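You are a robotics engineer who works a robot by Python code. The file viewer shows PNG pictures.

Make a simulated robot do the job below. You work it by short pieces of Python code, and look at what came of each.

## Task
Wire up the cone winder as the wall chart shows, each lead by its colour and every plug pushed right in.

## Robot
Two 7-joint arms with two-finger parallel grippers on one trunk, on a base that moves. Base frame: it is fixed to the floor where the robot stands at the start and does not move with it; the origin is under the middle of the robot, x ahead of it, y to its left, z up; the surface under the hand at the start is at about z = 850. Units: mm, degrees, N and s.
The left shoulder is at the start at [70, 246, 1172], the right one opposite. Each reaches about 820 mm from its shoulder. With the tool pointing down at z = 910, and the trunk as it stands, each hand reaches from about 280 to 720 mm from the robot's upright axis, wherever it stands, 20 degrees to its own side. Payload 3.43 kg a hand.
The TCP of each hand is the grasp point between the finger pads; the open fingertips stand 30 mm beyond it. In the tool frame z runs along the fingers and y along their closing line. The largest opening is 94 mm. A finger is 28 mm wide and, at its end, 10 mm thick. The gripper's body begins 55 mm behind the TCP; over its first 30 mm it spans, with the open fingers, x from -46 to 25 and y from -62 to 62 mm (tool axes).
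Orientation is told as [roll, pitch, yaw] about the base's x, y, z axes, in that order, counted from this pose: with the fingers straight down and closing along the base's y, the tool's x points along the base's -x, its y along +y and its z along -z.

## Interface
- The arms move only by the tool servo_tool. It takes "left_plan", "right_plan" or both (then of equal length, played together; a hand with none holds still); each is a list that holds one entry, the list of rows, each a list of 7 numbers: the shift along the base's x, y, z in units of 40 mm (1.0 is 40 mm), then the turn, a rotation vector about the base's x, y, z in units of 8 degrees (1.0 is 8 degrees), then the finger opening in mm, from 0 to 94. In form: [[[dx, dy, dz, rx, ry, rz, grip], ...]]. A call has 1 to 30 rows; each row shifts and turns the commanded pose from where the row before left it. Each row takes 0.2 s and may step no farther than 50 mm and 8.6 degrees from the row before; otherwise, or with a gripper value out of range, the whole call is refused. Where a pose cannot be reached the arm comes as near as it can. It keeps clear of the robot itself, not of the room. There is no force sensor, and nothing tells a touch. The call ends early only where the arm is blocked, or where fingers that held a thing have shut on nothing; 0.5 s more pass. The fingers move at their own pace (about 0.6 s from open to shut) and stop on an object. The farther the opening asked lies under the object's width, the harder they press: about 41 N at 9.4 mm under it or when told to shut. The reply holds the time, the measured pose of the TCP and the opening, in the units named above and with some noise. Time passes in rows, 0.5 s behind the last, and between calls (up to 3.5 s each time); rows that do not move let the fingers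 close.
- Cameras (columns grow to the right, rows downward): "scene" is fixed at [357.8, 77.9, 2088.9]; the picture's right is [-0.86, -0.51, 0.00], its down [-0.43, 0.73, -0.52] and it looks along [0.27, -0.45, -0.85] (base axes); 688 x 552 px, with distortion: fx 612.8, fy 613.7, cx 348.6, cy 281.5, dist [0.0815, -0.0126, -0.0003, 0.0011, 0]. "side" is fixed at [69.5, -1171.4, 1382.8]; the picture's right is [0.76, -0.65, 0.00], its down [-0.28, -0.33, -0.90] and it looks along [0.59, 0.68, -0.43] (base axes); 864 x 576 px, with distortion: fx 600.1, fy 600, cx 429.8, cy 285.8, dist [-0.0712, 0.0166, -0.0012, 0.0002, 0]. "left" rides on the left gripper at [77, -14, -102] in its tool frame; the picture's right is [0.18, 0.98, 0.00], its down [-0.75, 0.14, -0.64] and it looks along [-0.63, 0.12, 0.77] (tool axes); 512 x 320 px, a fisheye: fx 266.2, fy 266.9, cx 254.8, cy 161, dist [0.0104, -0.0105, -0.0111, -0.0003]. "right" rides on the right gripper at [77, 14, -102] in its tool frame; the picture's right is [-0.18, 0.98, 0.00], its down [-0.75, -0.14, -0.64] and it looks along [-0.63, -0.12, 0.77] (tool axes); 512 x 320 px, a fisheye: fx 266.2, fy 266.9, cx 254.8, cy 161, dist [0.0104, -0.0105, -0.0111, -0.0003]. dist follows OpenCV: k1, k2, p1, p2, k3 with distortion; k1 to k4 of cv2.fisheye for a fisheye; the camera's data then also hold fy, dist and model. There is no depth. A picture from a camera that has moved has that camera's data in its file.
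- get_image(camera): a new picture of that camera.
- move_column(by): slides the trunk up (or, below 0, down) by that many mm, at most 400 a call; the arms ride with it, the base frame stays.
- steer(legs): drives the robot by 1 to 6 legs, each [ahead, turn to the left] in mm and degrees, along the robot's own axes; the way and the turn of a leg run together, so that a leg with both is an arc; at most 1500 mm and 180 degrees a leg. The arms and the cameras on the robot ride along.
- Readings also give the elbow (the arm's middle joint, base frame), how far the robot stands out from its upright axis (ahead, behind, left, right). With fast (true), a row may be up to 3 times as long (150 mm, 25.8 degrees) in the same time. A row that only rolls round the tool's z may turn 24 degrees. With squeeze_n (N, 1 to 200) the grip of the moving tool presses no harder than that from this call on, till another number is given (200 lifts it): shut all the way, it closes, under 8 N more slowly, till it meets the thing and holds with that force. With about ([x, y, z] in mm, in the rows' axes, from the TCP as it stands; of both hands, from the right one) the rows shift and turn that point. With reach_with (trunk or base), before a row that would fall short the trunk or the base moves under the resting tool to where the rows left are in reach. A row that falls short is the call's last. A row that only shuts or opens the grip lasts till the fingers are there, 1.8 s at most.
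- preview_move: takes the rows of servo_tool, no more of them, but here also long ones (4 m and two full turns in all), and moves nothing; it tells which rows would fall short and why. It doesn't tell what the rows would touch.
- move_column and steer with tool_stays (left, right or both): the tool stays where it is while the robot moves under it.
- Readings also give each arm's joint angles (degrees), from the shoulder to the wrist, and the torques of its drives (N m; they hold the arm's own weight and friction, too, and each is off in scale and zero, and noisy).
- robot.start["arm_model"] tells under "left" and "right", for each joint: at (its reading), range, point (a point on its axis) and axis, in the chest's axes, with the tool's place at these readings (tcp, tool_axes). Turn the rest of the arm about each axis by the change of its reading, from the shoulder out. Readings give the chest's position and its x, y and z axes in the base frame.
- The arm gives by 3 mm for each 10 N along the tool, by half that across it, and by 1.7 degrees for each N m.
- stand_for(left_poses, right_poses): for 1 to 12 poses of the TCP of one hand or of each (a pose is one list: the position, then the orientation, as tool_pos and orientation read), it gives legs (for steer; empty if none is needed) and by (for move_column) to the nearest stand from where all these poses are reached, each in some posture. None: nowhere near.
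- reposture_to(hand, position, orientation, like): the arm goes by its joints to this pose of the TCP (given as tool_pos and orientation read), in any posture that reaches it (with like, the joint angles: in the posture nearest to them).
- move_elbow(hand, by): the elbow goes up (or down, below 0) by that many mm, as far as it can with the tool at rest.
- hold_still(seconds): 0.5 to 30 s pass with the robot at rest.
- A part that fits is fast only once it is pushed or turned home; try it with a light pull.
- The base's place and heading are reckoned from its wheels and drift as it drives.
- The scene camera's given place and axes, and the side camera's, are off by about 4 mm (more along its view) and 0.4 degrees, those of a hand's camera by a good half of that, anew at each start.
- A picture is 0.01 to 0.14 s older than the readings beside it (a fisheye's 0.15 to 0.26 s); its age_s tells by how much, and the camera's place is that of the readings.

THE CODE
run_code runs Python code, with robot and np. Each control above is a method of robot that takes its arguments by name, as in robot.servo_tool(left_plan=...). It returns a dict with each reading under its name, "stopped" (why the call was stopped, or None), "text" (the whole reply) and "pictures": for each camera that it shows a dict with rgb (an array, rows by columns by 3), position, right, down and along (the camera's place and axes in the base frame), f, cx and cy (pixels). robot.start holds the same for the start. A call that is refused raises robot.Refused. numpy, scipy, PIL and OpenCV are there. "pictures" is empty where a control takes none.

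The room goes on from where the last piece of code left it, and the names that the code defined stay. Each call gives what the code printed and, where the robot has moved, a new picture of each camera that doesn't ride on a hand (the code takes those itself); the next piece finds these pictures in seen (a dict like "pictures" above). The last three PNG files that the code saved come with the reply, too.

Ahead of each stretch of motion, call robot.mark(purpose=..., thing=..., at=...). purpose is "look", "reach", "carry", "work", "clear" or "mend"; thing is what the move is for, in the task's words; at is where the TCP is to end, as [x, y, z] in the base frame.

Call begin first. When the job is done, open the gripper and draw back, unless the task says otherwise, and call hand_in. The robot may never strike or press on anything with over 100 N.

Request:
begin()

```text
The code runs in /workdir/runs/start0.
clock: 0.0
left_tool_pos: [527.8, 362.6, 1176.3]
left_orientation: [0.0, 0.0, 0.0]
left_opening: 93.9
left_joint angles: [154.1, -3.9, -23.5, 81.9, 40.4, -90.4, 3.4]
left_joint torques: [13.61, -1.58, -1.93, -7.12, -0.01, 0.03, -0.11]
left_elbow: [221.6, 238.1, 1418.0]
right_tool_pos: [321.3, -492.3, 1226.0]
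right_orientation: [0.0, -0.1, 0.0]
right_opening: 94.0
right_joint angles: [169.6, -11.7, -55.6, 105.4, 43.7, -94.1, -29.9]
right_joint torques: [4.73, -4.54, -1.77, -5.73, 0.13, -0.14, -0.04]
right_elbow: [140.7, -208.5, 1452.2]
trunk travel left (down, up): [-752.0, 88.0]
robot x, y, heading: [-1.5, 1.0, -0.1]
stands out: [574.0, 272.0, 425.0, 553.0]
chest position: [0.1, -0.5, 1170.8]
chest axes: [[1.0, 0.0, -0.0001], [0.0, 1.0, 0.0], [0.0001, 0.0, 1.0]]
at 0 s; pictures: scene, side
```

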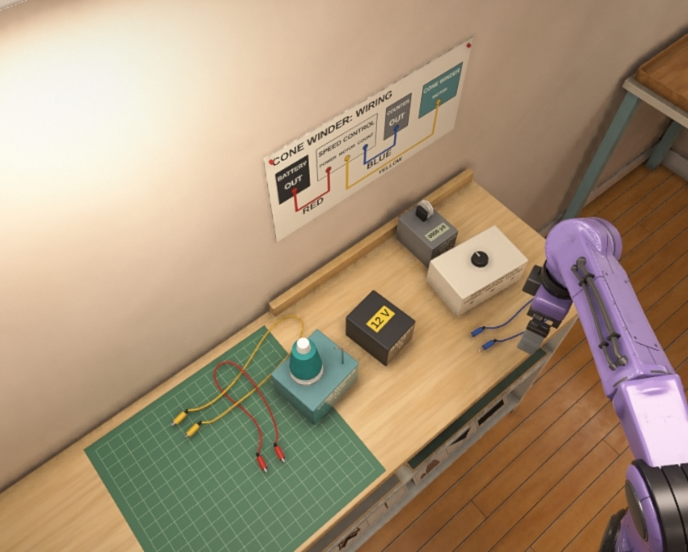

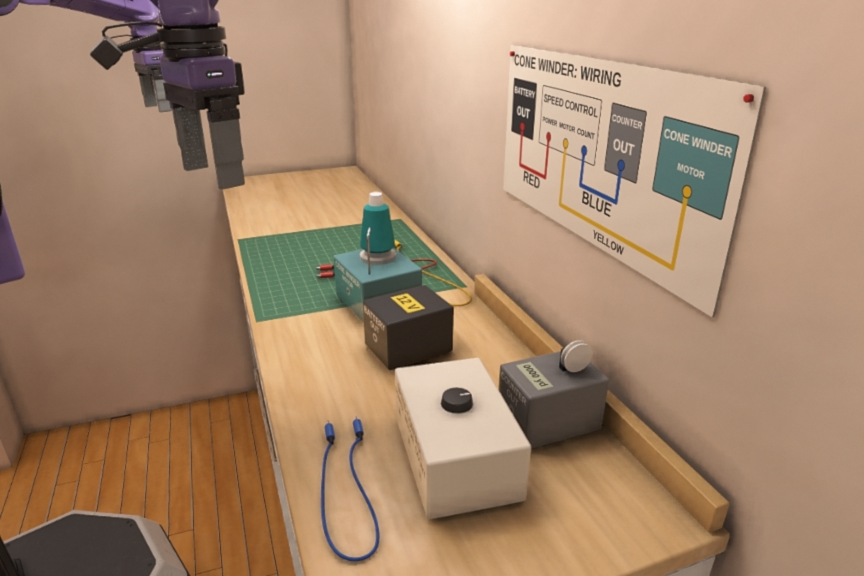

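```python
import cv2, json
from PIL import Image
print(robot.start.keys())
print(robot.start['text'])
print(json.dumps(robot.start['arm_model'], default=str))
pics={}
for c in ['scene','side','left','right']:
    r=robot.get_image(camera=c)
    p=r['pictures'][c]
    pics[c]=p
    print(c,{k:(v if k!='rgb' else v.shape) for k,v in p.items()})
def save(p,name,box=None,s=2):
    a=p['rgb'] if isinstance(p,dict) else p
    a=np.array(a,dtype=np.uint8)
    if box: a=a[box[1]:box[3],box[0]:box[2]]
    a=cv2.resize(a,None,fx=s,fy=s,interpolation=cv2.INTER_CUBIC)
    Image.fromarray(a).save(name)
save(pics['left'],'l.png');save(pics['right'],'r.png');save(pics['side'],'s.png',(290,170,650,576),3)
```

```text
dict_keys(['stopped', 'text', 'clock', 'left_tool_pos', 'left_orientation', 'left_opening', 'left_joint angles', 'left_joint torques', 'left_elbow', 'right_tool_pos', 'right_orientation', 'right_opening', 'right_joint angles', 'right_joint torques', 'right_elbow', 'trunk travel left (down, up)', 'robot x, y, heading', 'stands out', 'chest position', 'chest axes', 'pictures', 'arm_model'])
clock: 0.0
left_tool_pos: [527.8, 362.6, 1176.3]
left_orientation: [0.0, 0.0, 0.0]
left_opening: 93.9
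left_joint angles: [154.1, -3.9, -23.5, 81.9, 40.4, -90.4, 3.4]
left_joint torques: [13.61, -1.58, -1.93, -7.12, -0.01, 0.03, -0.11]
left_elbow: [221.6, 238.1, 1418.0]
right_tool_pos: [321.3, -492.3, 1226.0]
right_orientation: [0.0, -0.1, 0.0]
right_opening: 94.0
right_joint angles: [169.6, -11.7, -55.6, 105.4, 43.7, -94.1, -29.9]
right_joint torques: [4.73, -4.54, -1.77, -5.73, 0.13, -0.14, -0.04]
right_elbow: [140.7, -208.5, 1452.2]
trunk travel left (down, up): [-752.0, 88.0]
robot x, y, heading: [-1.5, 1.0, -0.1]
stands out: [574.0, 272.0, 425.0, 553.0]
chest position: [0.1, -0.5, 1170.8]
chest axes: [[1.0, 0.0, -0.0001], [0.0, 1.0, 0.0], [0.0001, 0.0, 1.0]]
{"left": {"at": [154.1, -3.88, -23.48, 81.86, 40.44, -90.36, 3.38], "range": [[-66.0, 170.0], [-23.0, 147.0], [-147.0, 147.0], [2.0, 144.0], [-164.0, 164.0], [-164.0, 164.0], [-172.0, 172.0]], "point": [[69.9, 177.1, 0.1], [69.9, 246.3, 0.1], [107.7, 240.4, 78.0], [220.8, 238.5, 248.8], [325.4, 275.9, 250.5], [527.8, 363.2, 194.7], [527.9, 363.2, 139.7]], "axis": [[0.0, -1.0, 0.0], [-0.8996, 0.0, 0.4366], [-0.4356, 0.0677, -0.8976], [-0.3313, 0.9151, 0.2298], [-0.8902, -0.3839, 0.2453], [-0.0513, -0.8644, 0.5002], [-0.0002, 0.0, 1.0]], "slides": [false, false, false, false, false, false, false], "tcp": [527.9, 363.2, 4.7], "tool_axes": [[-1.0, 0.0002, -0.0002], [0.0002, 1.0, 0.0], [0.0002, 0.0, -1.0]]}, "right": {"at": [169.6, -11.67, -55.65, 105.39, 43.73, -94.13, -29.95], "range": [[-66.0, 170.0], [-23.0, 147.0], [-147.0, 147.0], [2.0, 144.0], [-164.0, 164.0], [-164.0, 164.0], [-172.0, 172.0]], "point": [[69.9, -177.0, 0.1], [69.9, -246.2, 0.1], [85.2, -228.7, 83.8], [138.4, -211.7, 280.8], [203.4, -301.4, 288.0], [321.0, -490.9, 243.5], [321.1, -490.9, 188.5]], "axis": [[0.0, -1.0, 0.0], [0.9836, 0.0, -0.1804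], [0.1767, 0.2023, 0.9633], [0.7915, 0.5526, -0.2612], [0.5172, -0.8332, -0.1954], [-0.4314, -0.7508, -0.5002], [0.0007, -0.0004, -1.0]], "slides": [false, false, false, false, false, false, false], "tcp": [321.2, -491.0, 53.5], "tool_axes": [[-1.0, -0.0006, -0.0007], [-0.0006, 1.0, -0.0004], [0.0007, -0.0004, -1.0]]}}
scene {'position': array([ 357.8,   77.9, 2088.9]), 'right': array([-0.8608, -0.5089,  0.    ]), 'down': array([-0.4339,  0.734 , -0.5225]), 'along': array([ 0.2659, -0.4498, -0.8526]), 'f': 612.8, 'cx': 348.6, 'cy': 281.5, 'fy': 613.7, 'dist': array([ 0.0815, -0.0126, -0.0003,  0.0011,  0.    ]), 'model': 'radial', 'age_s': 0.043, 'rgb': (552, 688, 3)}
side {'position': array([   69.5, -1171.4,  1382.8]), 'right': array([ 0.7573, -0.653 ,  0.    ]), 'down': array([-0.284 , -0.3294, -0.9004]), 'along': array([ 0.588 ,  0.6819, -0.435 ]), 'f': 600.1, 'cx': 429.8, 'cy': 285.8, 'fy': 600.0, 'dist': array([-0.0712,  0.0166, -0.0012,  0.0002,  0.    ]), 'model': 'radial', 'age_s': 0.073, 'rgb': (576, 864, 3)}
left {'position': array([ 452.1,  348. , 1279.3]), 'right': array([-1.844e-01,  9.828e-01, -4.000e-04]), 'down': array([0.7544, 0.1418, 0.641 ]), 'along': array([ 0.63  ,  0.118 , -0.7675]), 'f': 266.2, 'cx': 254.8, 'cy': 161.0, 'fy': 266.9, 'dist': array([ 0.0104, -0.0105, -0.0111, -0.0003]), 'model': 'fisheye', 'age_s': 0.218, 'rgb': (320, 512, 3)}
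right {'position': array([ 246.1, -476.2, 1328.5]), 'right': array([ 0.1837,  0.983 , -0.0014]), 'down': array([ 0.7532, -0.1398,  0.6428]), 'along': array([ 0.6317, -0.1192, -0.766 ]), 'f': 266.2, 'cx': 254.8, 'cy': 161.0, 'fy': 266.9, 'dist': array([ 0.0104, -0.0105, -0.0111, -0.0003]), 'model': 'fisheye', 'age_s': 0.183, 'rgb': (320, 512, 3)}
at 0 s; pictures: l.png, r.png, s.png
```

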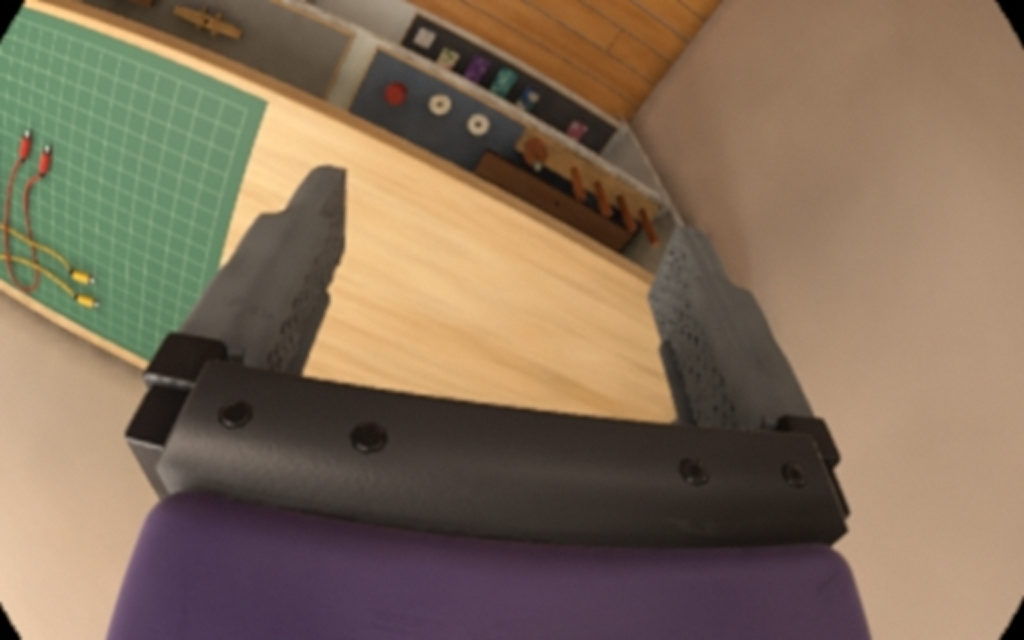

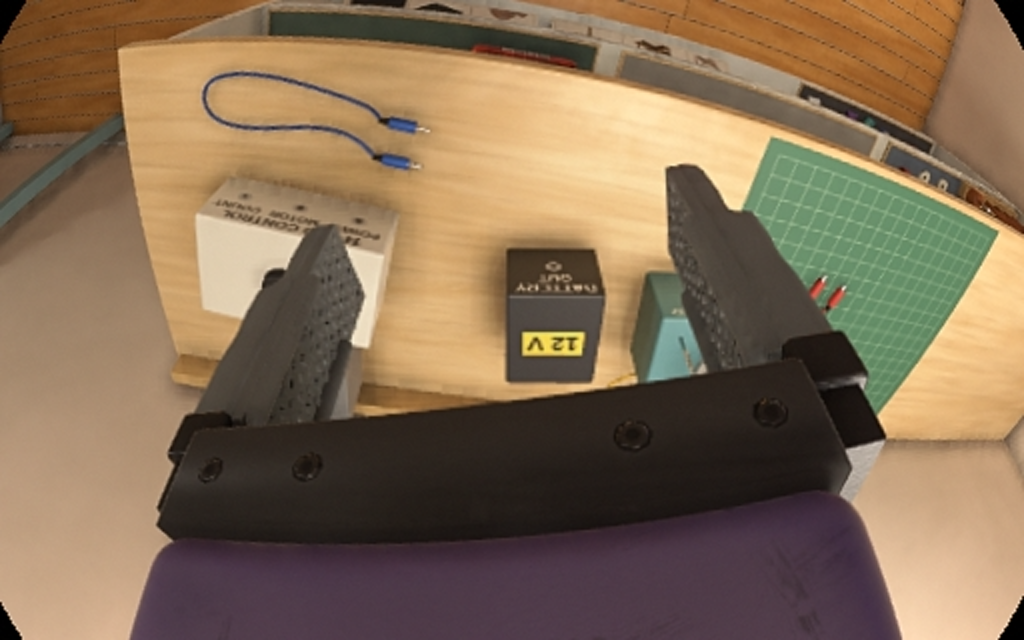

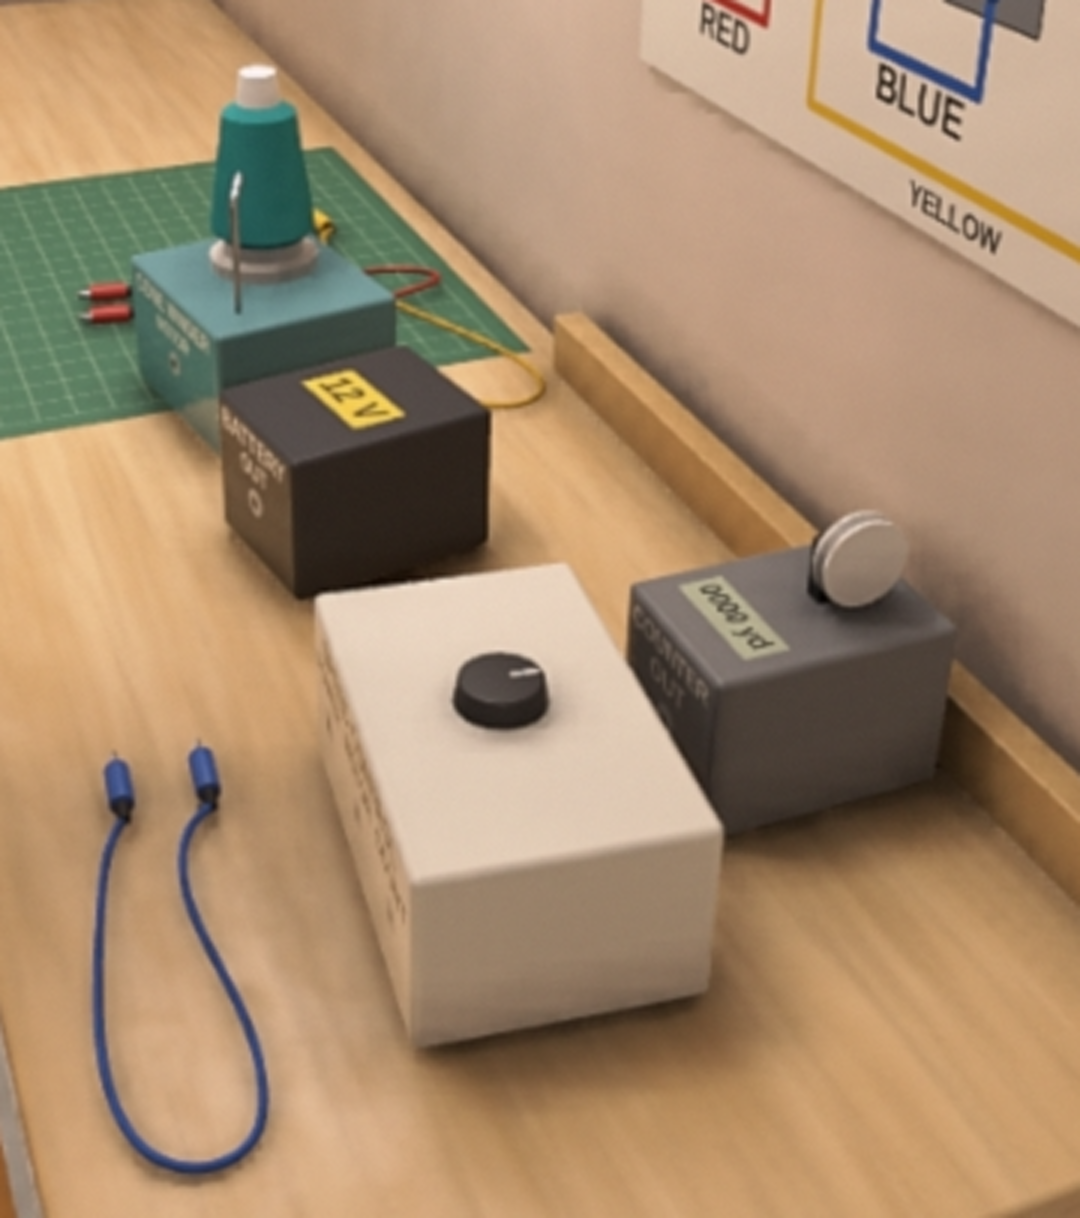

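```python
def Rm(p): return np.array([p['right'],p['down'],p['along']])
def K(p): return np.array([[p['f'],0,p['cx']],[0,p['fy'],p['cy']],[0,0,1]])
def ray(p,uv):
    a=np.array([[uv]],dtype=np.float64)
    if p['model']=='fisheye':
        xd=np.array([(uv[0]-p['cx'])/p['f'],(uv[1]-p['cy'])/p['fy']]); td=np.linalg.norm(xd); t=td; k=p['dist']
        for _ in range(30):
            f=t*(1+k[0]*t**2+k[1]*t**4+k[2]*t**6+k[3]*t**8)-td
            df=1+3*k[0]*t**2+5*k[1]*t**4+7*k[2]*t**6+9*k[3]*t**8
            t-=f/df
        d=np.array([*(np.sin(t)*xd/max(td,1e-9)),np.cos(t)])
    else:
        x=cv2.undistortPoints(a,K(p),np.array(p['dist']))[0,0]; d=np.array([x[0],x[1],1.])
    d=Rm(p).T@d
    return np.array(p['position'],float),d/np.linalg.norm(d)
def proj(p,X):
    c=Rm(p)@(np.array(X,float)-p['position'])
    if p['model']=='fisheye':
        r=np.hypot(c[0],c[1]); t=np.arctan2(r,c[2]); k=p['dist']
        td=t*(1+k[0]*t**2+k[1]*t**4+k[2]*t**6+k[3]*t**8)
        return np.array([p['cx']+p['f']*td*c[0]/r,p['cy']+p['fy']*td*c[1]/r])
    return cv2.projectPoints(c.reshape(1,1,3),np.zeros(3),np.zeros(3),K(p),np.array(p['dist']))[0][0,0]
def onz(p,uv,z):
    o,d=ray(p,uv); return o+d*(z-o[2])/d[2]
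def tri(obs):
    A=np.zeros((3,3));b=np.zeros(3)
    rs=[ray(p,uv) for p,uv in obs]
    for o,d in rs:
        M=np.eye(3)-np.outer(d,d);A+=M;b+=M@o
    X=np.linalg.solve(A,b)
    return X,[round(float(np.linalg.norm(np.cross(X-o,d))),1) for o,d in rs]
def zoom(p,name,box,s=6,step=10,marks=(),gamma=1.0,grid=False):
    a=np.array(p['rgb'],dtype=np.float32)[box[1]:box[3],box[0]:box[2]]
    a=255*(np.clip(a,0,255)/255)**gamma
    a=np.clip(cv2.resize(a,None,fx=s,fy=s,interpolation=cv2.INTER_CUBIC),0,255).astype(np.uint8)
    a=cv2.copyMakeBorder(a,22,0,34,0,cv2.BORDER_CONSTANT,value=(255,255,255))
    f=lambda u,v:(int(round((u-box[0]+.5)*s-.5+34)),int(round((v-box[1]+.5)*s-.5+22)))
    for u in range((box[0]+step-1)//step*step,box[2],step):
        x=f(u,0)[0];cv2.line(a,(x,14),(x,27),(0,0,0),1);cv2.putText(a,str(u),(x-12,11),0,.38,(0,0,0),1)
    for v in range((box[1]+step-1)//step*step,box[3],step):
        y=f(0,v)[1];cv2.line(a,(27,y),(39,y),(0,0,0),1);cv2.putText(a,str(v),(0,y+4),0,.38,(0,0,0),1)
        if grid:
            for u in range((box[0]+step-1)//step*step,box[2],step):
                cv2.circle(a,f(u,v),1,(0,255,255),-1)
    for m in marks:
        cv2.drawMarker(a,f(*m),(255,0,255),cv2.MARKER_CROSS,9,1)
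    Image.fromarray(a).save(name)
def avgpic(c,n=6):
    ps=[robot.get_image(camera=c)['pictures'][c] for _ in range(n)]
    p=dict(ps[-1]); p['rgb']=np.mean([np.array(q['rgb'],float) for q in ps],0)
    for k in ['position','right','down','along']: p[k]=np.mean([q[k] for q in ps],0)
    return p
np.set_printoptions(precision=2,suppress=True)
P0={c:avgpic(c) for c in ['scene','side','left','right']}
zoom(P0['scene'],'a.png',(330,185,560,375),5,grid=True)
zoom(P0['scene'],'b.png',(160,300,380,490),5,grid=True)
zoom(P0['side'],'c.png',(490,40,780,320),4)
```

```text
at 0 s; pictures: a.png, b.png, c.png
```

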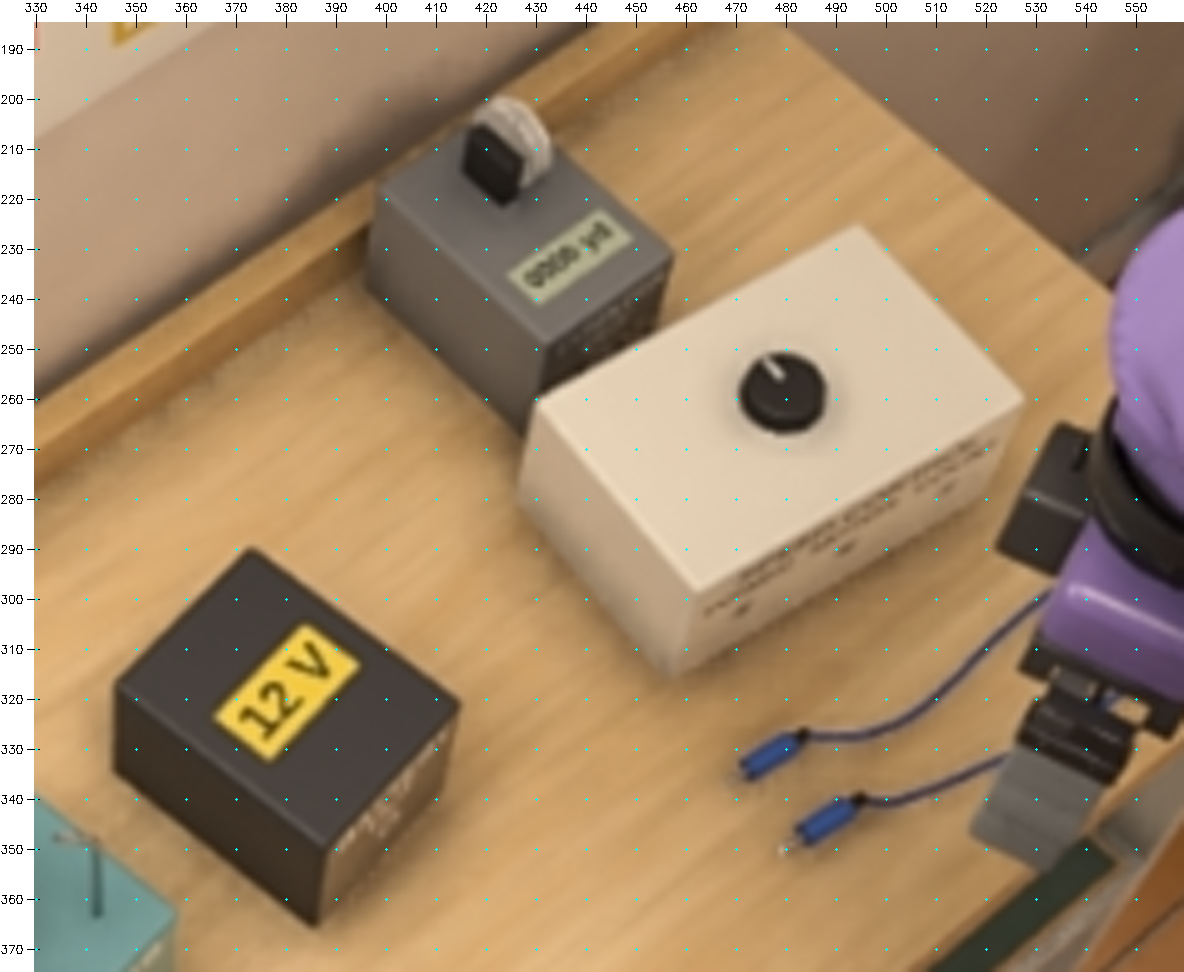

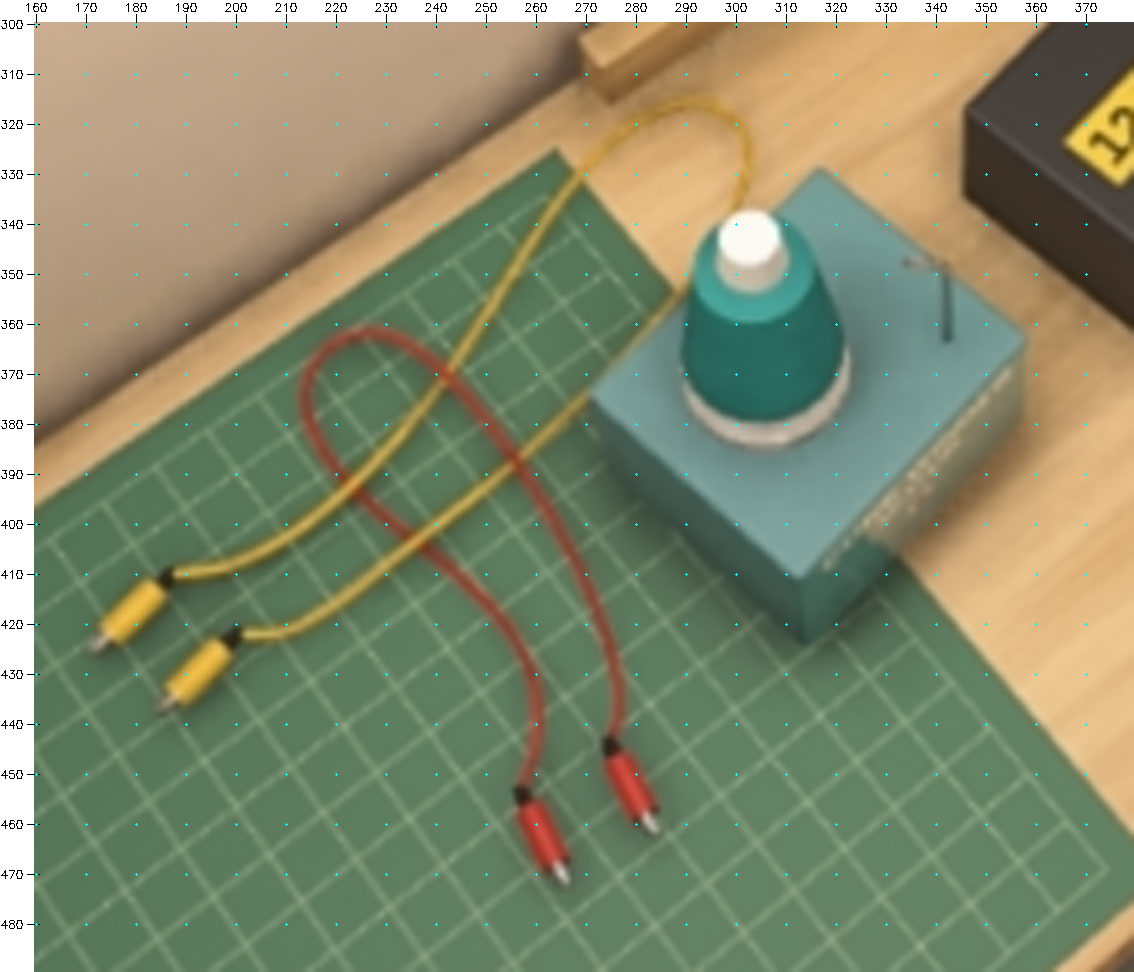

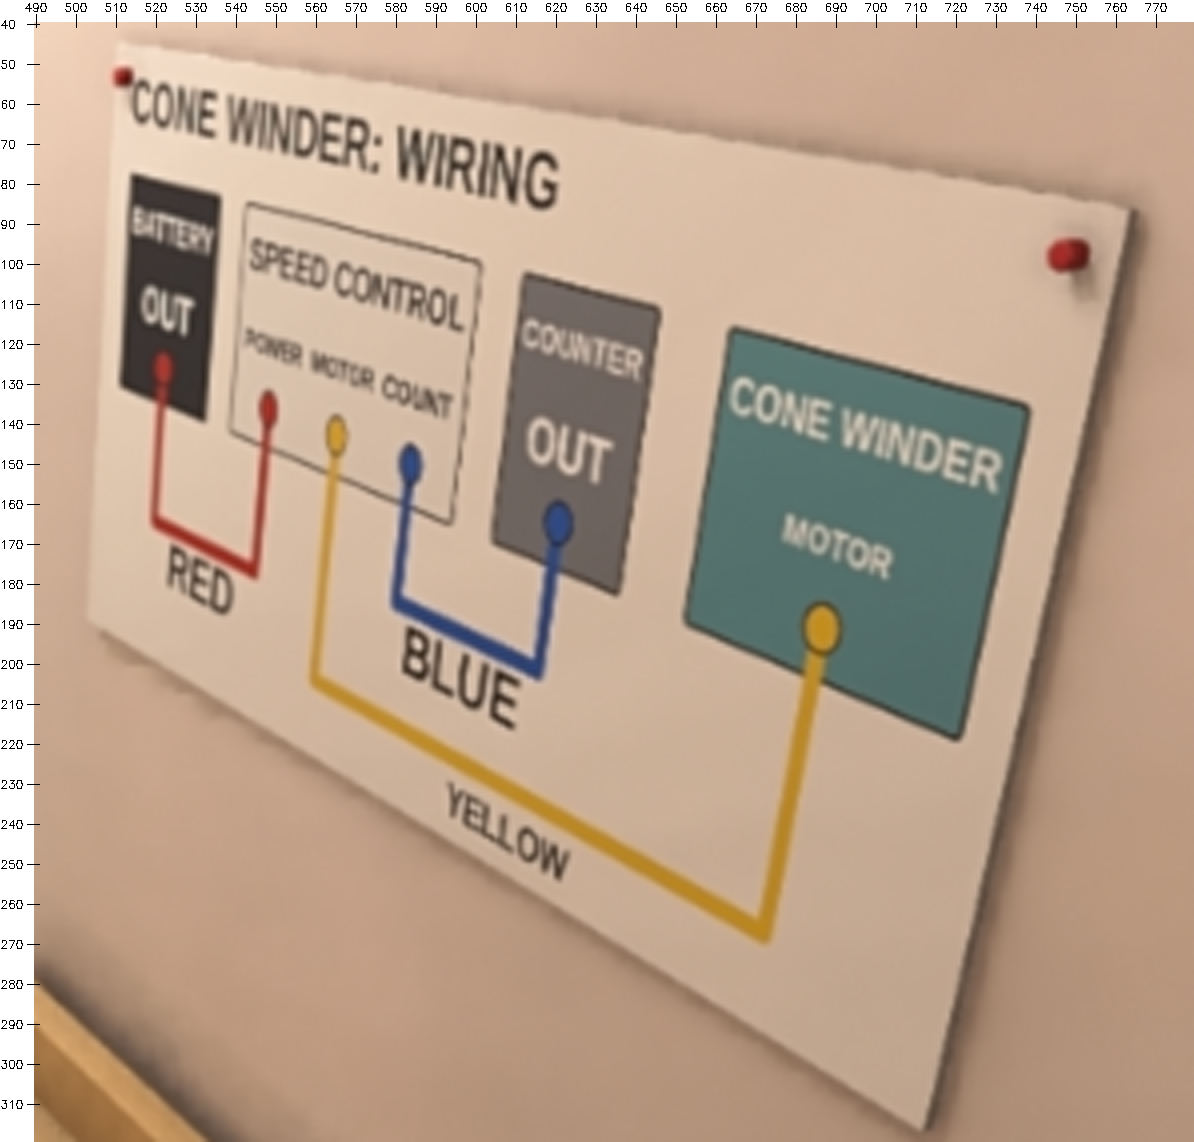

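```python
zoom(P0['side'],'a.png',(385,330,620,530),5,grid=True,gamma=.8)
zoom(P0['side'],'b.png',(305,185,490,375),6,grid=True,gamma=.8)
zoom(P0['right'],'c.png',(85,25,365,205),5,grid=True)
```

```text
at 0 s; pictures: a.png, b.png, c.png
```

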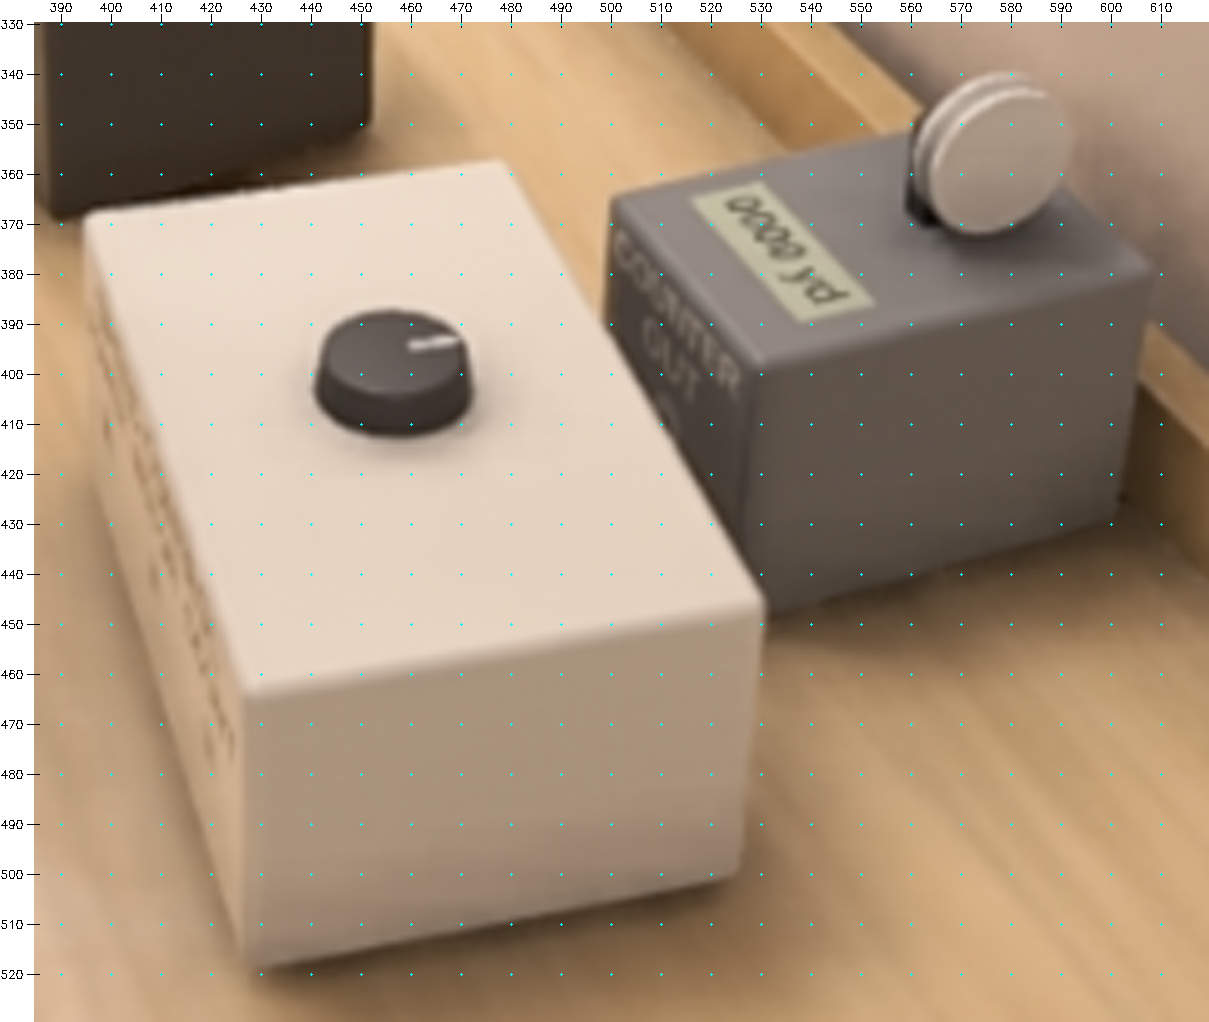

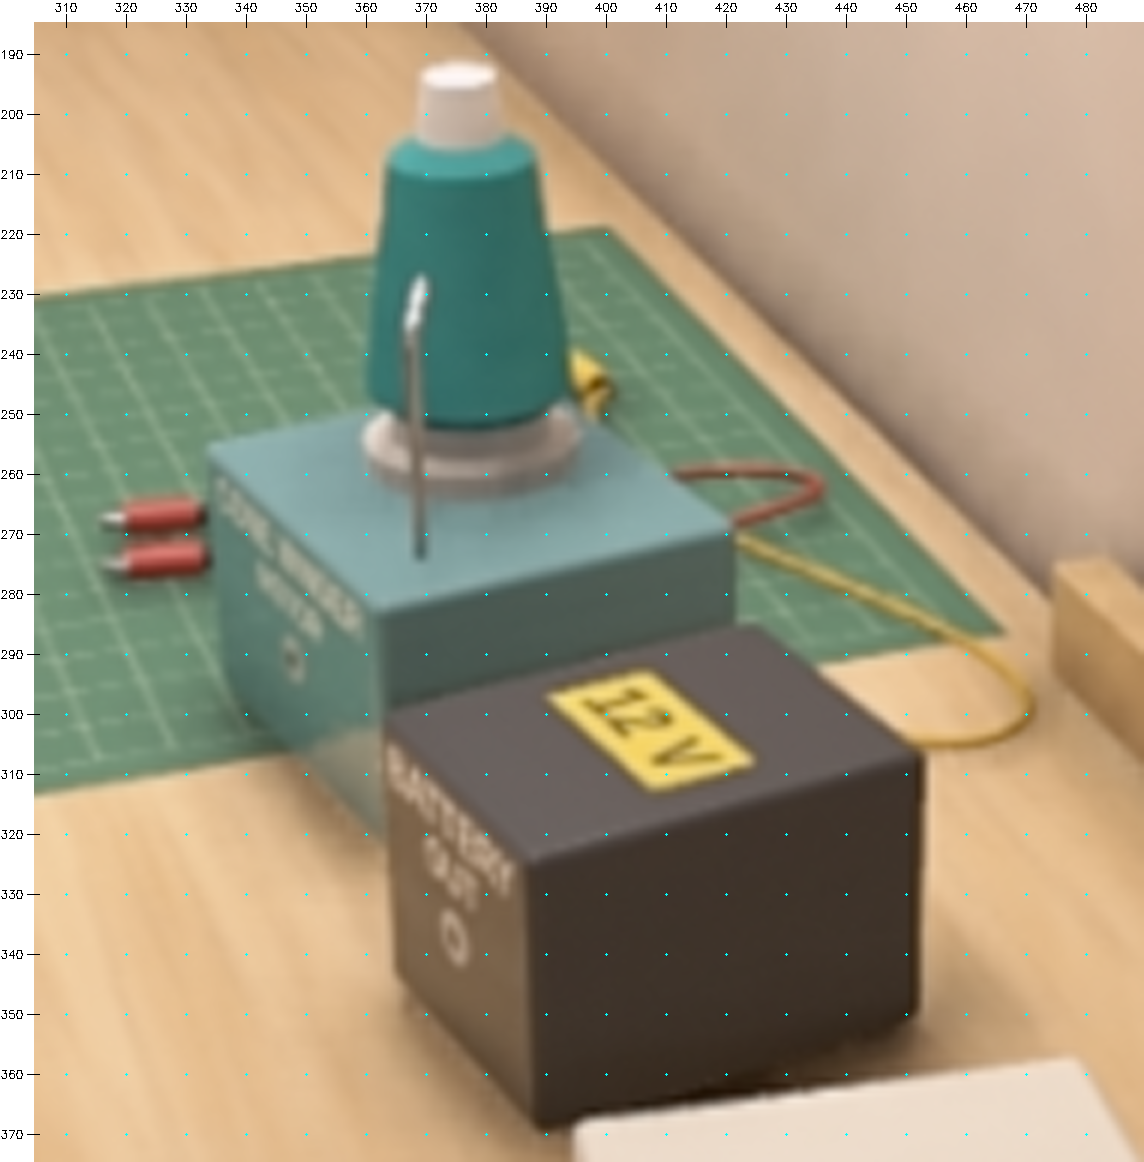

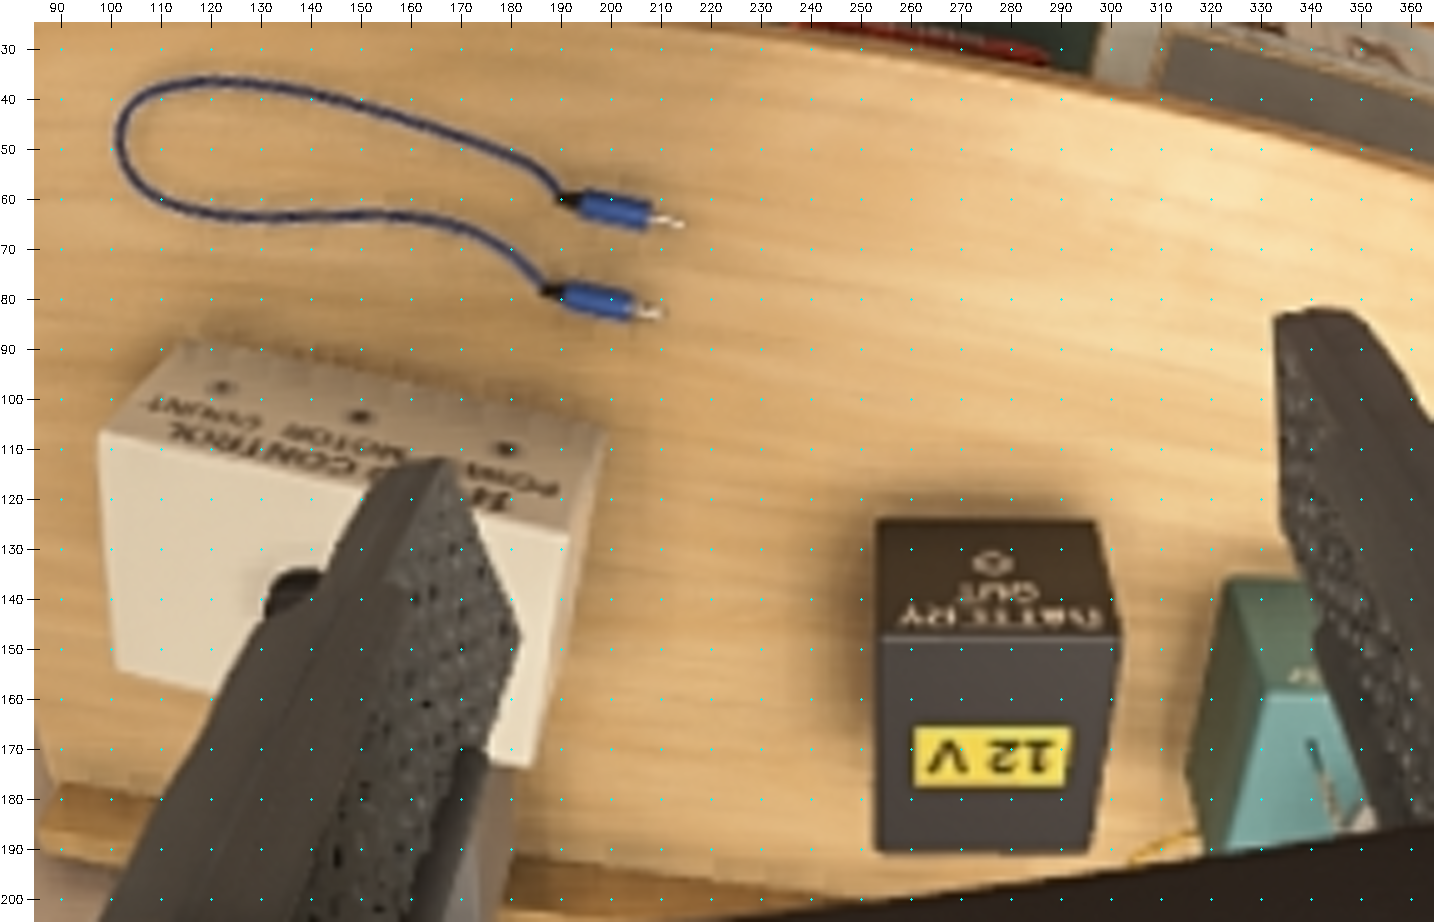

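```python
sc,sd,rr,ll=P0['scene'],P0['side'],P0['right'],P0['left']
OB={
'ctl_FL':[(sc,(462.5,298.5)),(sd,(394.5,368)),(rr,(191.7,127))],
'ctl_FR':[(sc,(528,259.7)),(sd,(426.5,464)),(rr,(97.3,106.3))],
'ctl_BL':[(sc,(430,260.7)),(sd,(478.5,357)),(rr,(184,174))],
'ctl_BR':[(sc,(494.3,224.8)),(sd,(531,445.5)),(rr,(101,154))],
'ctl_FLb':[(sc,(457,316)),(rr,(199.5,106.5))],
'ctl_FRb':[(sd,(427,519.5)),(rr,(114,88))],
'POWER':[(sc,(471,302)),(rr,(179,110)),(sd,(399.5,409.5))],
'MOTOR':[(sc,(492,290)),(rr,(149.7,103.3)),(sd,(408.7,440.5))],
'COUNT':[(sc,(512.5,277.7)),(rr,(122,97.5)),(sd,(419.7,474))],
'bat_FL':[(sc,(387.3,349.5)),(sd,(363,300)),(rr,(302.5,147.5))],
'bat_FR':[(sc,(415.3,321)),(sd,(387,324.5)),(rr,(254,147.3))],
'bat_BL':[(sc,(345.3,317.3)),(sd,(424.5,284.7)),(rr,(296,191))],
'bat_BR':[(sc,(373,289.3)),(sd,(453.5,306.5)),(rr,(252.3,190.7))],
'bat_FLb':[(sc,(386,366)),(sd,(365,343.5)),(rr,(297,124.3))],
'bat_FRb':[(sd,(388.5,369.5)),(rr,(253,124))],
'BAT':[(sd,(374.7,337.3)),(rr,(276.3,132.7))],
'win_FL':[(sc,(312.7,410.5)),(sd,(333.5,255.5))],
'win_FR':[(sc,(358.3,363)),(sd,(362.5,282.7)),(rr,(331,158.5))],
'win_BR':[(sc,(316.7,328.3)),(sd,(421.7,268.7))],
'cone':[(sc,(302.7,342.7)),(sd,(375.5,193.5))],
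'cnt_FL':[(sc,(432.5,249.5)),(sd,(500,364.5))],
'cnt_FR':[(sc,(457.7,231)),(sd,(529.5,398.5))],
'blue1':[(sc,(488,344.5)),(rr,(200.7,62))],
'blue2':[(sc,(476.5,331.5)),(rr,(197.3,80.3))],
'red1':[(sc,(261.3,462)),(sd,(326,266.7))],
'red2':[(sc,(279.3,452)),(sd,(326,274.3))],
'matc':[(sc,(264,324.7)),(sd,(467,286.7))],
}
X0={}
for k,o in OB.items():
    X0[k],e=tri(o);print(k,X0[k],e)
for k,uv,z in [('cntBL',(398,217),920),('winBL',(271,375),920),('y1',(179.5,417.3),858),('y2',(192.5,429.5),858),('y1tip',(171,425),858),('y2tip',(184,437.5),858),('r1tip',(266,472),858),('r2tip',(284.3,461.5),858),('ledge',(275,316),850),('ledge2',(330,278),850),('ledge3',(395,232),850),('edge',(400,470),850),('edge',(510,368),850),('edge',(300,547),850),('endedge',(540,233),850),('endedge',(500,202),850)]:
    print(k,onz(sc,uv,z))
```

```text
ctl_FL [ 478.87 -628.21  929.81] [7.4, 3.4, 8.0]
ctl_FR [ 393.14 -795.57  929.8 ] [9.9, 3.3, 9.3]
ctl_BL [ 584.81 -681.86  929.49] [7.5, 3.1, 8.6]
ctl_BR [ 499.19 -849.71  929.31] [9.6, 1.7, 10.0]
ctl_FLb [ 488.66 -642.22  820.67] [3.3, 3.3]
ctl_FRb [ 385.59 -801.46  856.5 ] [1.2, 1.2]
POWER [ 462.71 -657.65  885.17] [8.7, 9.4, 3.3]
MOTOR [ 434.74 -711.86  883.64] [9.1, 9.4, 3.0]
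COUNT [ 407.3  -765.65  884.1 ] [9.4, 9.3, 2.7]
bat_FL [ 562.56 -436.42  929.04] [5.3, 4.6, 7.1]
bat_FR [ 543.59 -526.52  929.45] [5.9, 3.8, 7.3]
bat_BL [ 677.41 -457.83  929.4 ] [5.3, 4.3, 7.6]
bat_BR [ 659.72 -550.49  929.16] [6.9, 4.3, 9.0]
bat_FLb [ 561.41 -436.67  846.58] [5.0, 4.2, 6.8]
bat_FRb [ 534.07 -534.51  858.38] [0.6, 0.6]
BAT [ 541.81 -488.97  892.76] [0.1, 0.1]
win_FL [ 627.25 -241.58  932.32] [1.5, 1.5]
win_FR [ 600.61 -380.17  928.05] [4.7, 4.7, 7.2]
win_BR [ 717.32 -398.33  930.93] [0.8, 0.8]
cone [ 684.26 -307.23 1059.55] [0.2, 0.2]
cnt_FL [ 598.16 -707.32  925.81] [0.5, 0.5]
cnt_FR [ 571.08 -784.59  924.5 ] [0.8, 0.8]
blue1 [ 396.69 -617.16  805.52] [1.2, 1.2]
blue2 [ 433.37 -634.05  807.9 ] [2.2, 2.2]
red1 [ 677.29 -122.6   853.96] [1.3, 1.3]
red2 [ 656.85 -156.66  854.05] [2.0, 2.0]
matc [ 852.76 -380.81  844.62] [0.5, 0.5]
cntBL [ 712.62 -753.98  920.  ]
winBL [ 744.98 -265.74  920.  ]
y1 [ 874.81 -112.47  858.  ]
y2 [ 835.82 -105.68  858.  ]
y1tip [879.39 -91.22 858.  ]
y2tip [840.26 -84.22 858.  ]
r1tip [ 658.4  -111.31  858.  ]
r2tip [ 638.71 -146.27  858.  ]
ledge [ 842.18 -410.27  850.  ]
ledge2 [ 787.24 -561.57  850.  ]
ledge3 [ 718.18 -758.84  850.  ]
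edge [ 433.88 -250.74  850.  ]
edge [ 331.37 -564.61  850.  ]
edge [528.65 -33.67 850.  ]
endedge [ 408.91 -936.74  850.  ]
endedge [ 532.19 -977.51  850.  ]
at 0 s; pictures: none, as the robot has not moved
```

```python
zoom(P0['left'],'a.png',(0,55,70,165),10)
zoom(P0['side'],'b.png',(0,380,330,576),4,step=20,grid=True)
zoom(P0['side'],'c.png',(80,0,270,200),6,grid=True,gamma=.7)
for z in [200,250,300,350]:
    print(z,[onz(sd,uv,z)[:2] for uv in [(73,510),(138,514),(161,524),(5,541),(182,570)]])
```

```text
200 [array([ 87.05, 271.44]), array([217.08, 149.5 ]), array([252.2 ,  78.45]), array([-72.52, 268.75]), array([242.05, -90.93])]
250 [array([ 86.31, 210.45]), array([210.84,  93.66]), array([244.48,  25.62]), array([-66.52, 207.87]), array([ 234.76, -136.6 ])]
300 [array([ 85.57, 149.46]), array([204.61,  37.82]), array([236.75, -27.22]), array([-60.52, 147.  ]), array([ 227.46, -182.28])]
350 [array([84.82, 88.46]), array([198.37, -18.01]), array([229.03, -80.05]), array([-54.51,  86.12]), array([ 220.17, -227.95])]
at 0 s; pictures: a.png, b.png, c.png
```

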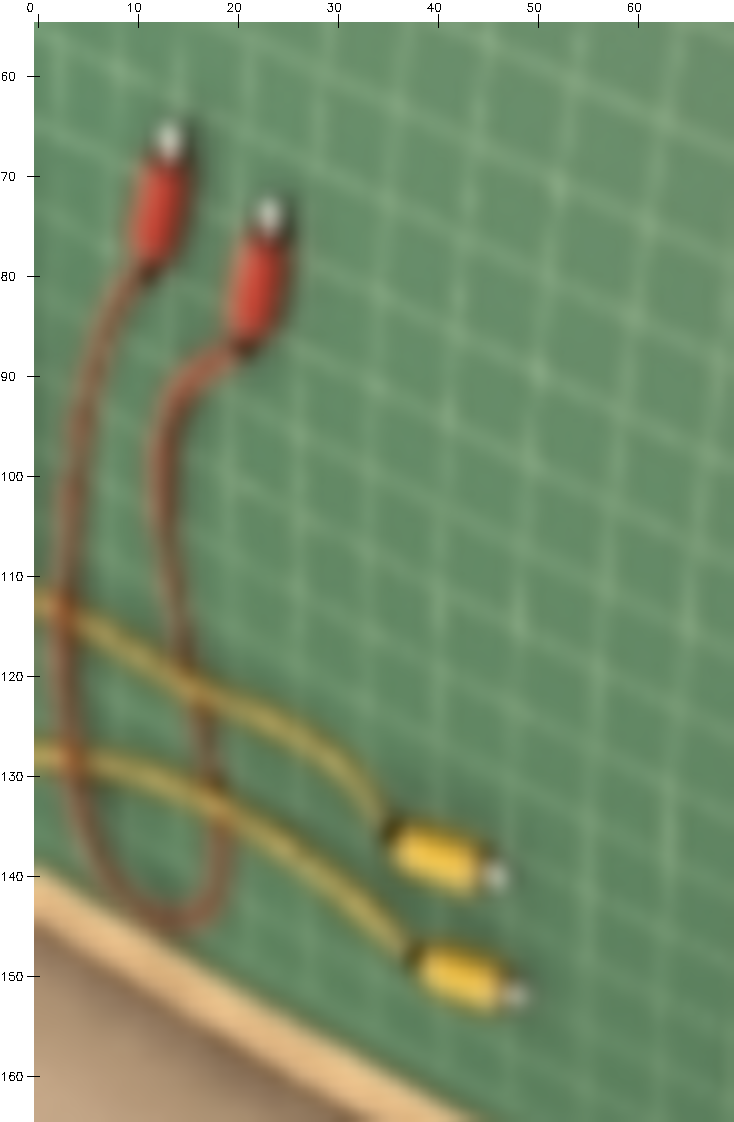

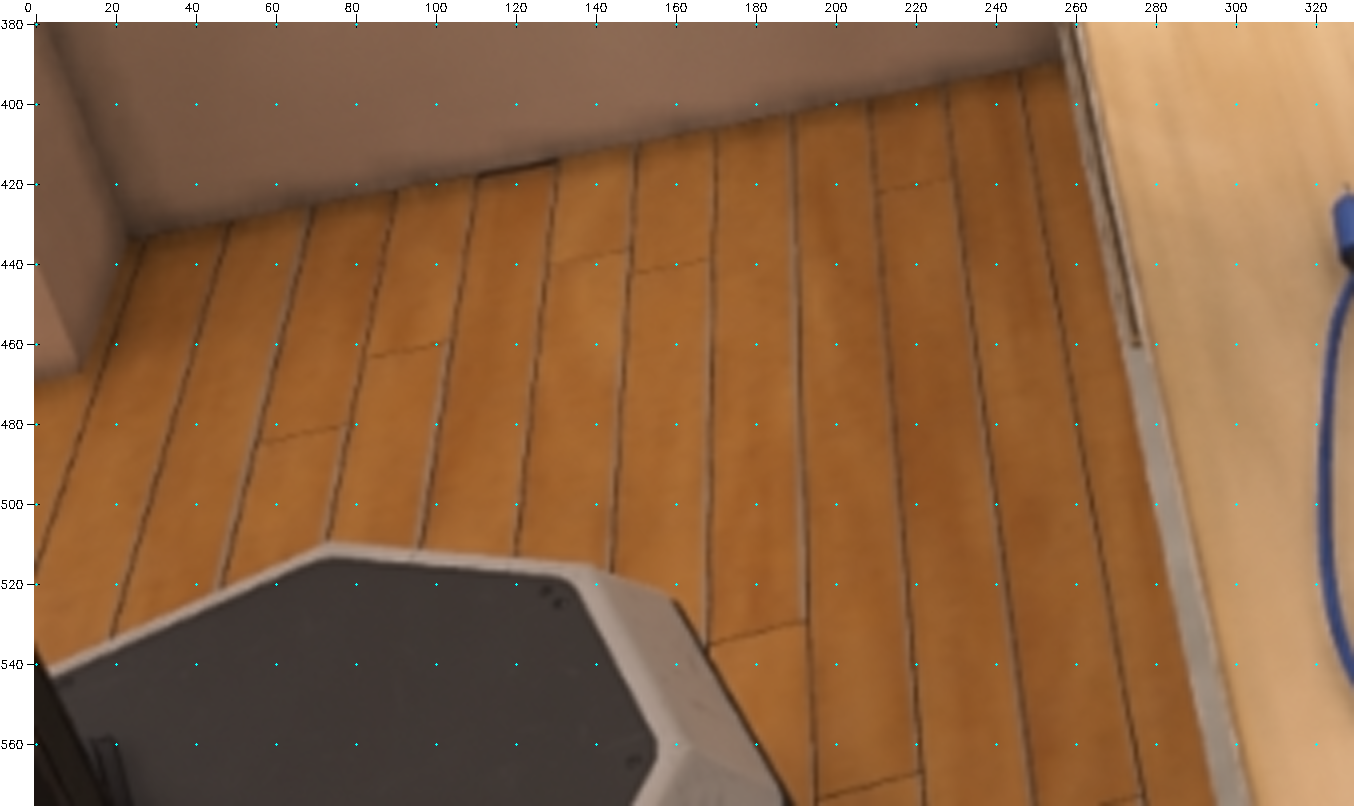

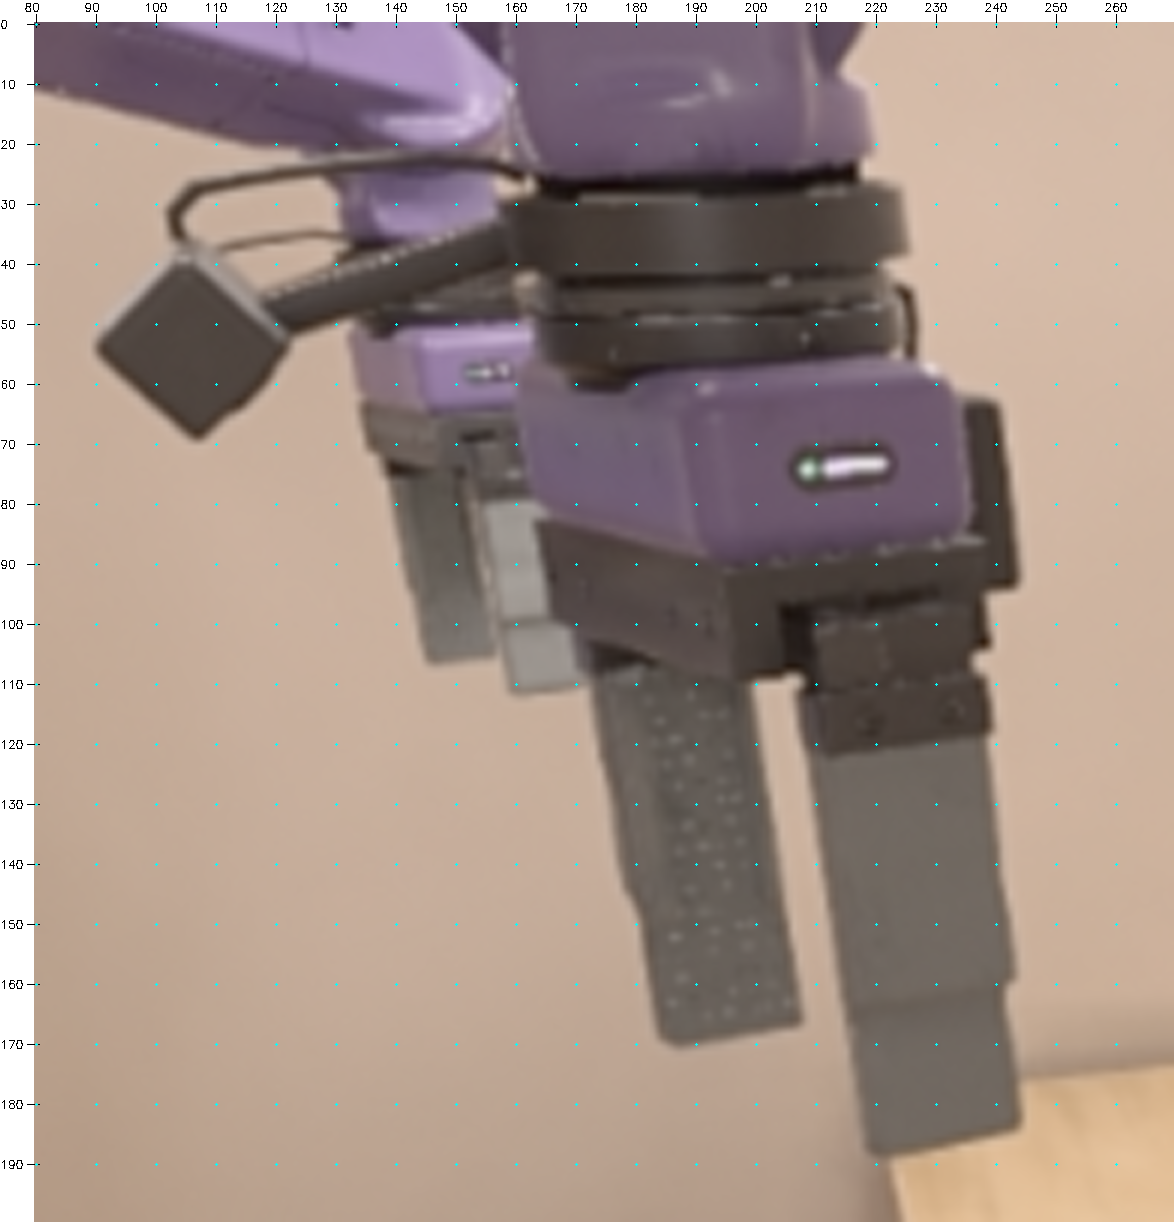

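```python
from scipy.spatial.transform import Rotation as Ro
from scipy.optimize import least_squares
T0=np.diag([-1.,1,-1])
def Rtool(o): return Ro.from_euler('xyz',o,degrees=True).as_matrix()@T0
def tips(pos,o,op,w=13):
    R=Rtool(o); return [np.array(pos)+R@np.array([sx*w,sy*(op/2+t),30]) for sy in(-1,1) for sx in(-1,1) for t in (0,10)]
S=robot.start
tr=tips(S['right_tool_pos'],S['right_orientation'],94); tl=tips(S['left_tool_pos'],S['left_orientation'],94)
zoom(sd,'a.png',(130,80,260,200),8,marks=[proj(sd,x) for x in tr+tl],gamma=.7)
zoom(sc,'b.png',(500,300,570,370),10,marks=[proj(sc,x) for x in tr],gamma=.7)
zoom(rr,'c.png',(130,60,380,160),6,marks=[proj(rr,x) for x in tr],gamma=.7)
for x in tr: print(x,proj(sd,x),proj(sc,x),proj(rr,x))
for x in tl: print(x,proj(sd,x),proj(ll,x))
```

```text
[ 334.35 -539.3  1196.02] [240.86 183.09] [548.85 295.68] [182.9  145.42]
[ 334.35 -549.3  1196.02] [244.72 184.96] [551.05 291.24] [168.92 147.86]
[ 308.35 -539.3  1195.98] [218.83 187.59] [563.99 302.63] [168.53 110.42]
[ 308.35 -549.3  1195.98] [222.53 189.55] [566.14 298.12] [153.76 113.78]
[ 334.35 -445.3  1196.02] [208.25 167.26] [527.32 339.37] [333.05 122.41]
[ 334.35 -435.3  1196.02] [205.13 165.75] [524.93 344.24] [348.9  120.33]
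[ 308.35 -445.3  1195.98] [187.66 171.06] [542.91 346.97] [331.77  82.69]
[ 308.35 -435.3  1195.98] [184.68 169.48] [540.57 351.92] [349.04  80.75]
[ 540.8  315.6 1146.3] [170.27 112.02] [174.67 122.73]
[ 540.8  305.6 1146.3] [171.72 112.54] [158.95 120.63]
[ 514.8  315.6 1146.3] [159.26 113.42] [175.79  83.25]
[ 514.8  305.6 1146.3] [160.67 113.95] [158.66  81.31]
[ 540.8  409.6 1146.3] [157.31 107.41] [324.41 145.85]
[ 540.8  419.6 1146.3] [156.   106.94] [338.44 148.3 ]
[ 514.8  409.6 1146.3] [146.69 108.7 ] [338.63 110.91]
[ 514.8  419.6 1146.3] [145.42 108.23] [353.47 114.27]
at 0 s; pictures: a.png, b.png, c.png
```

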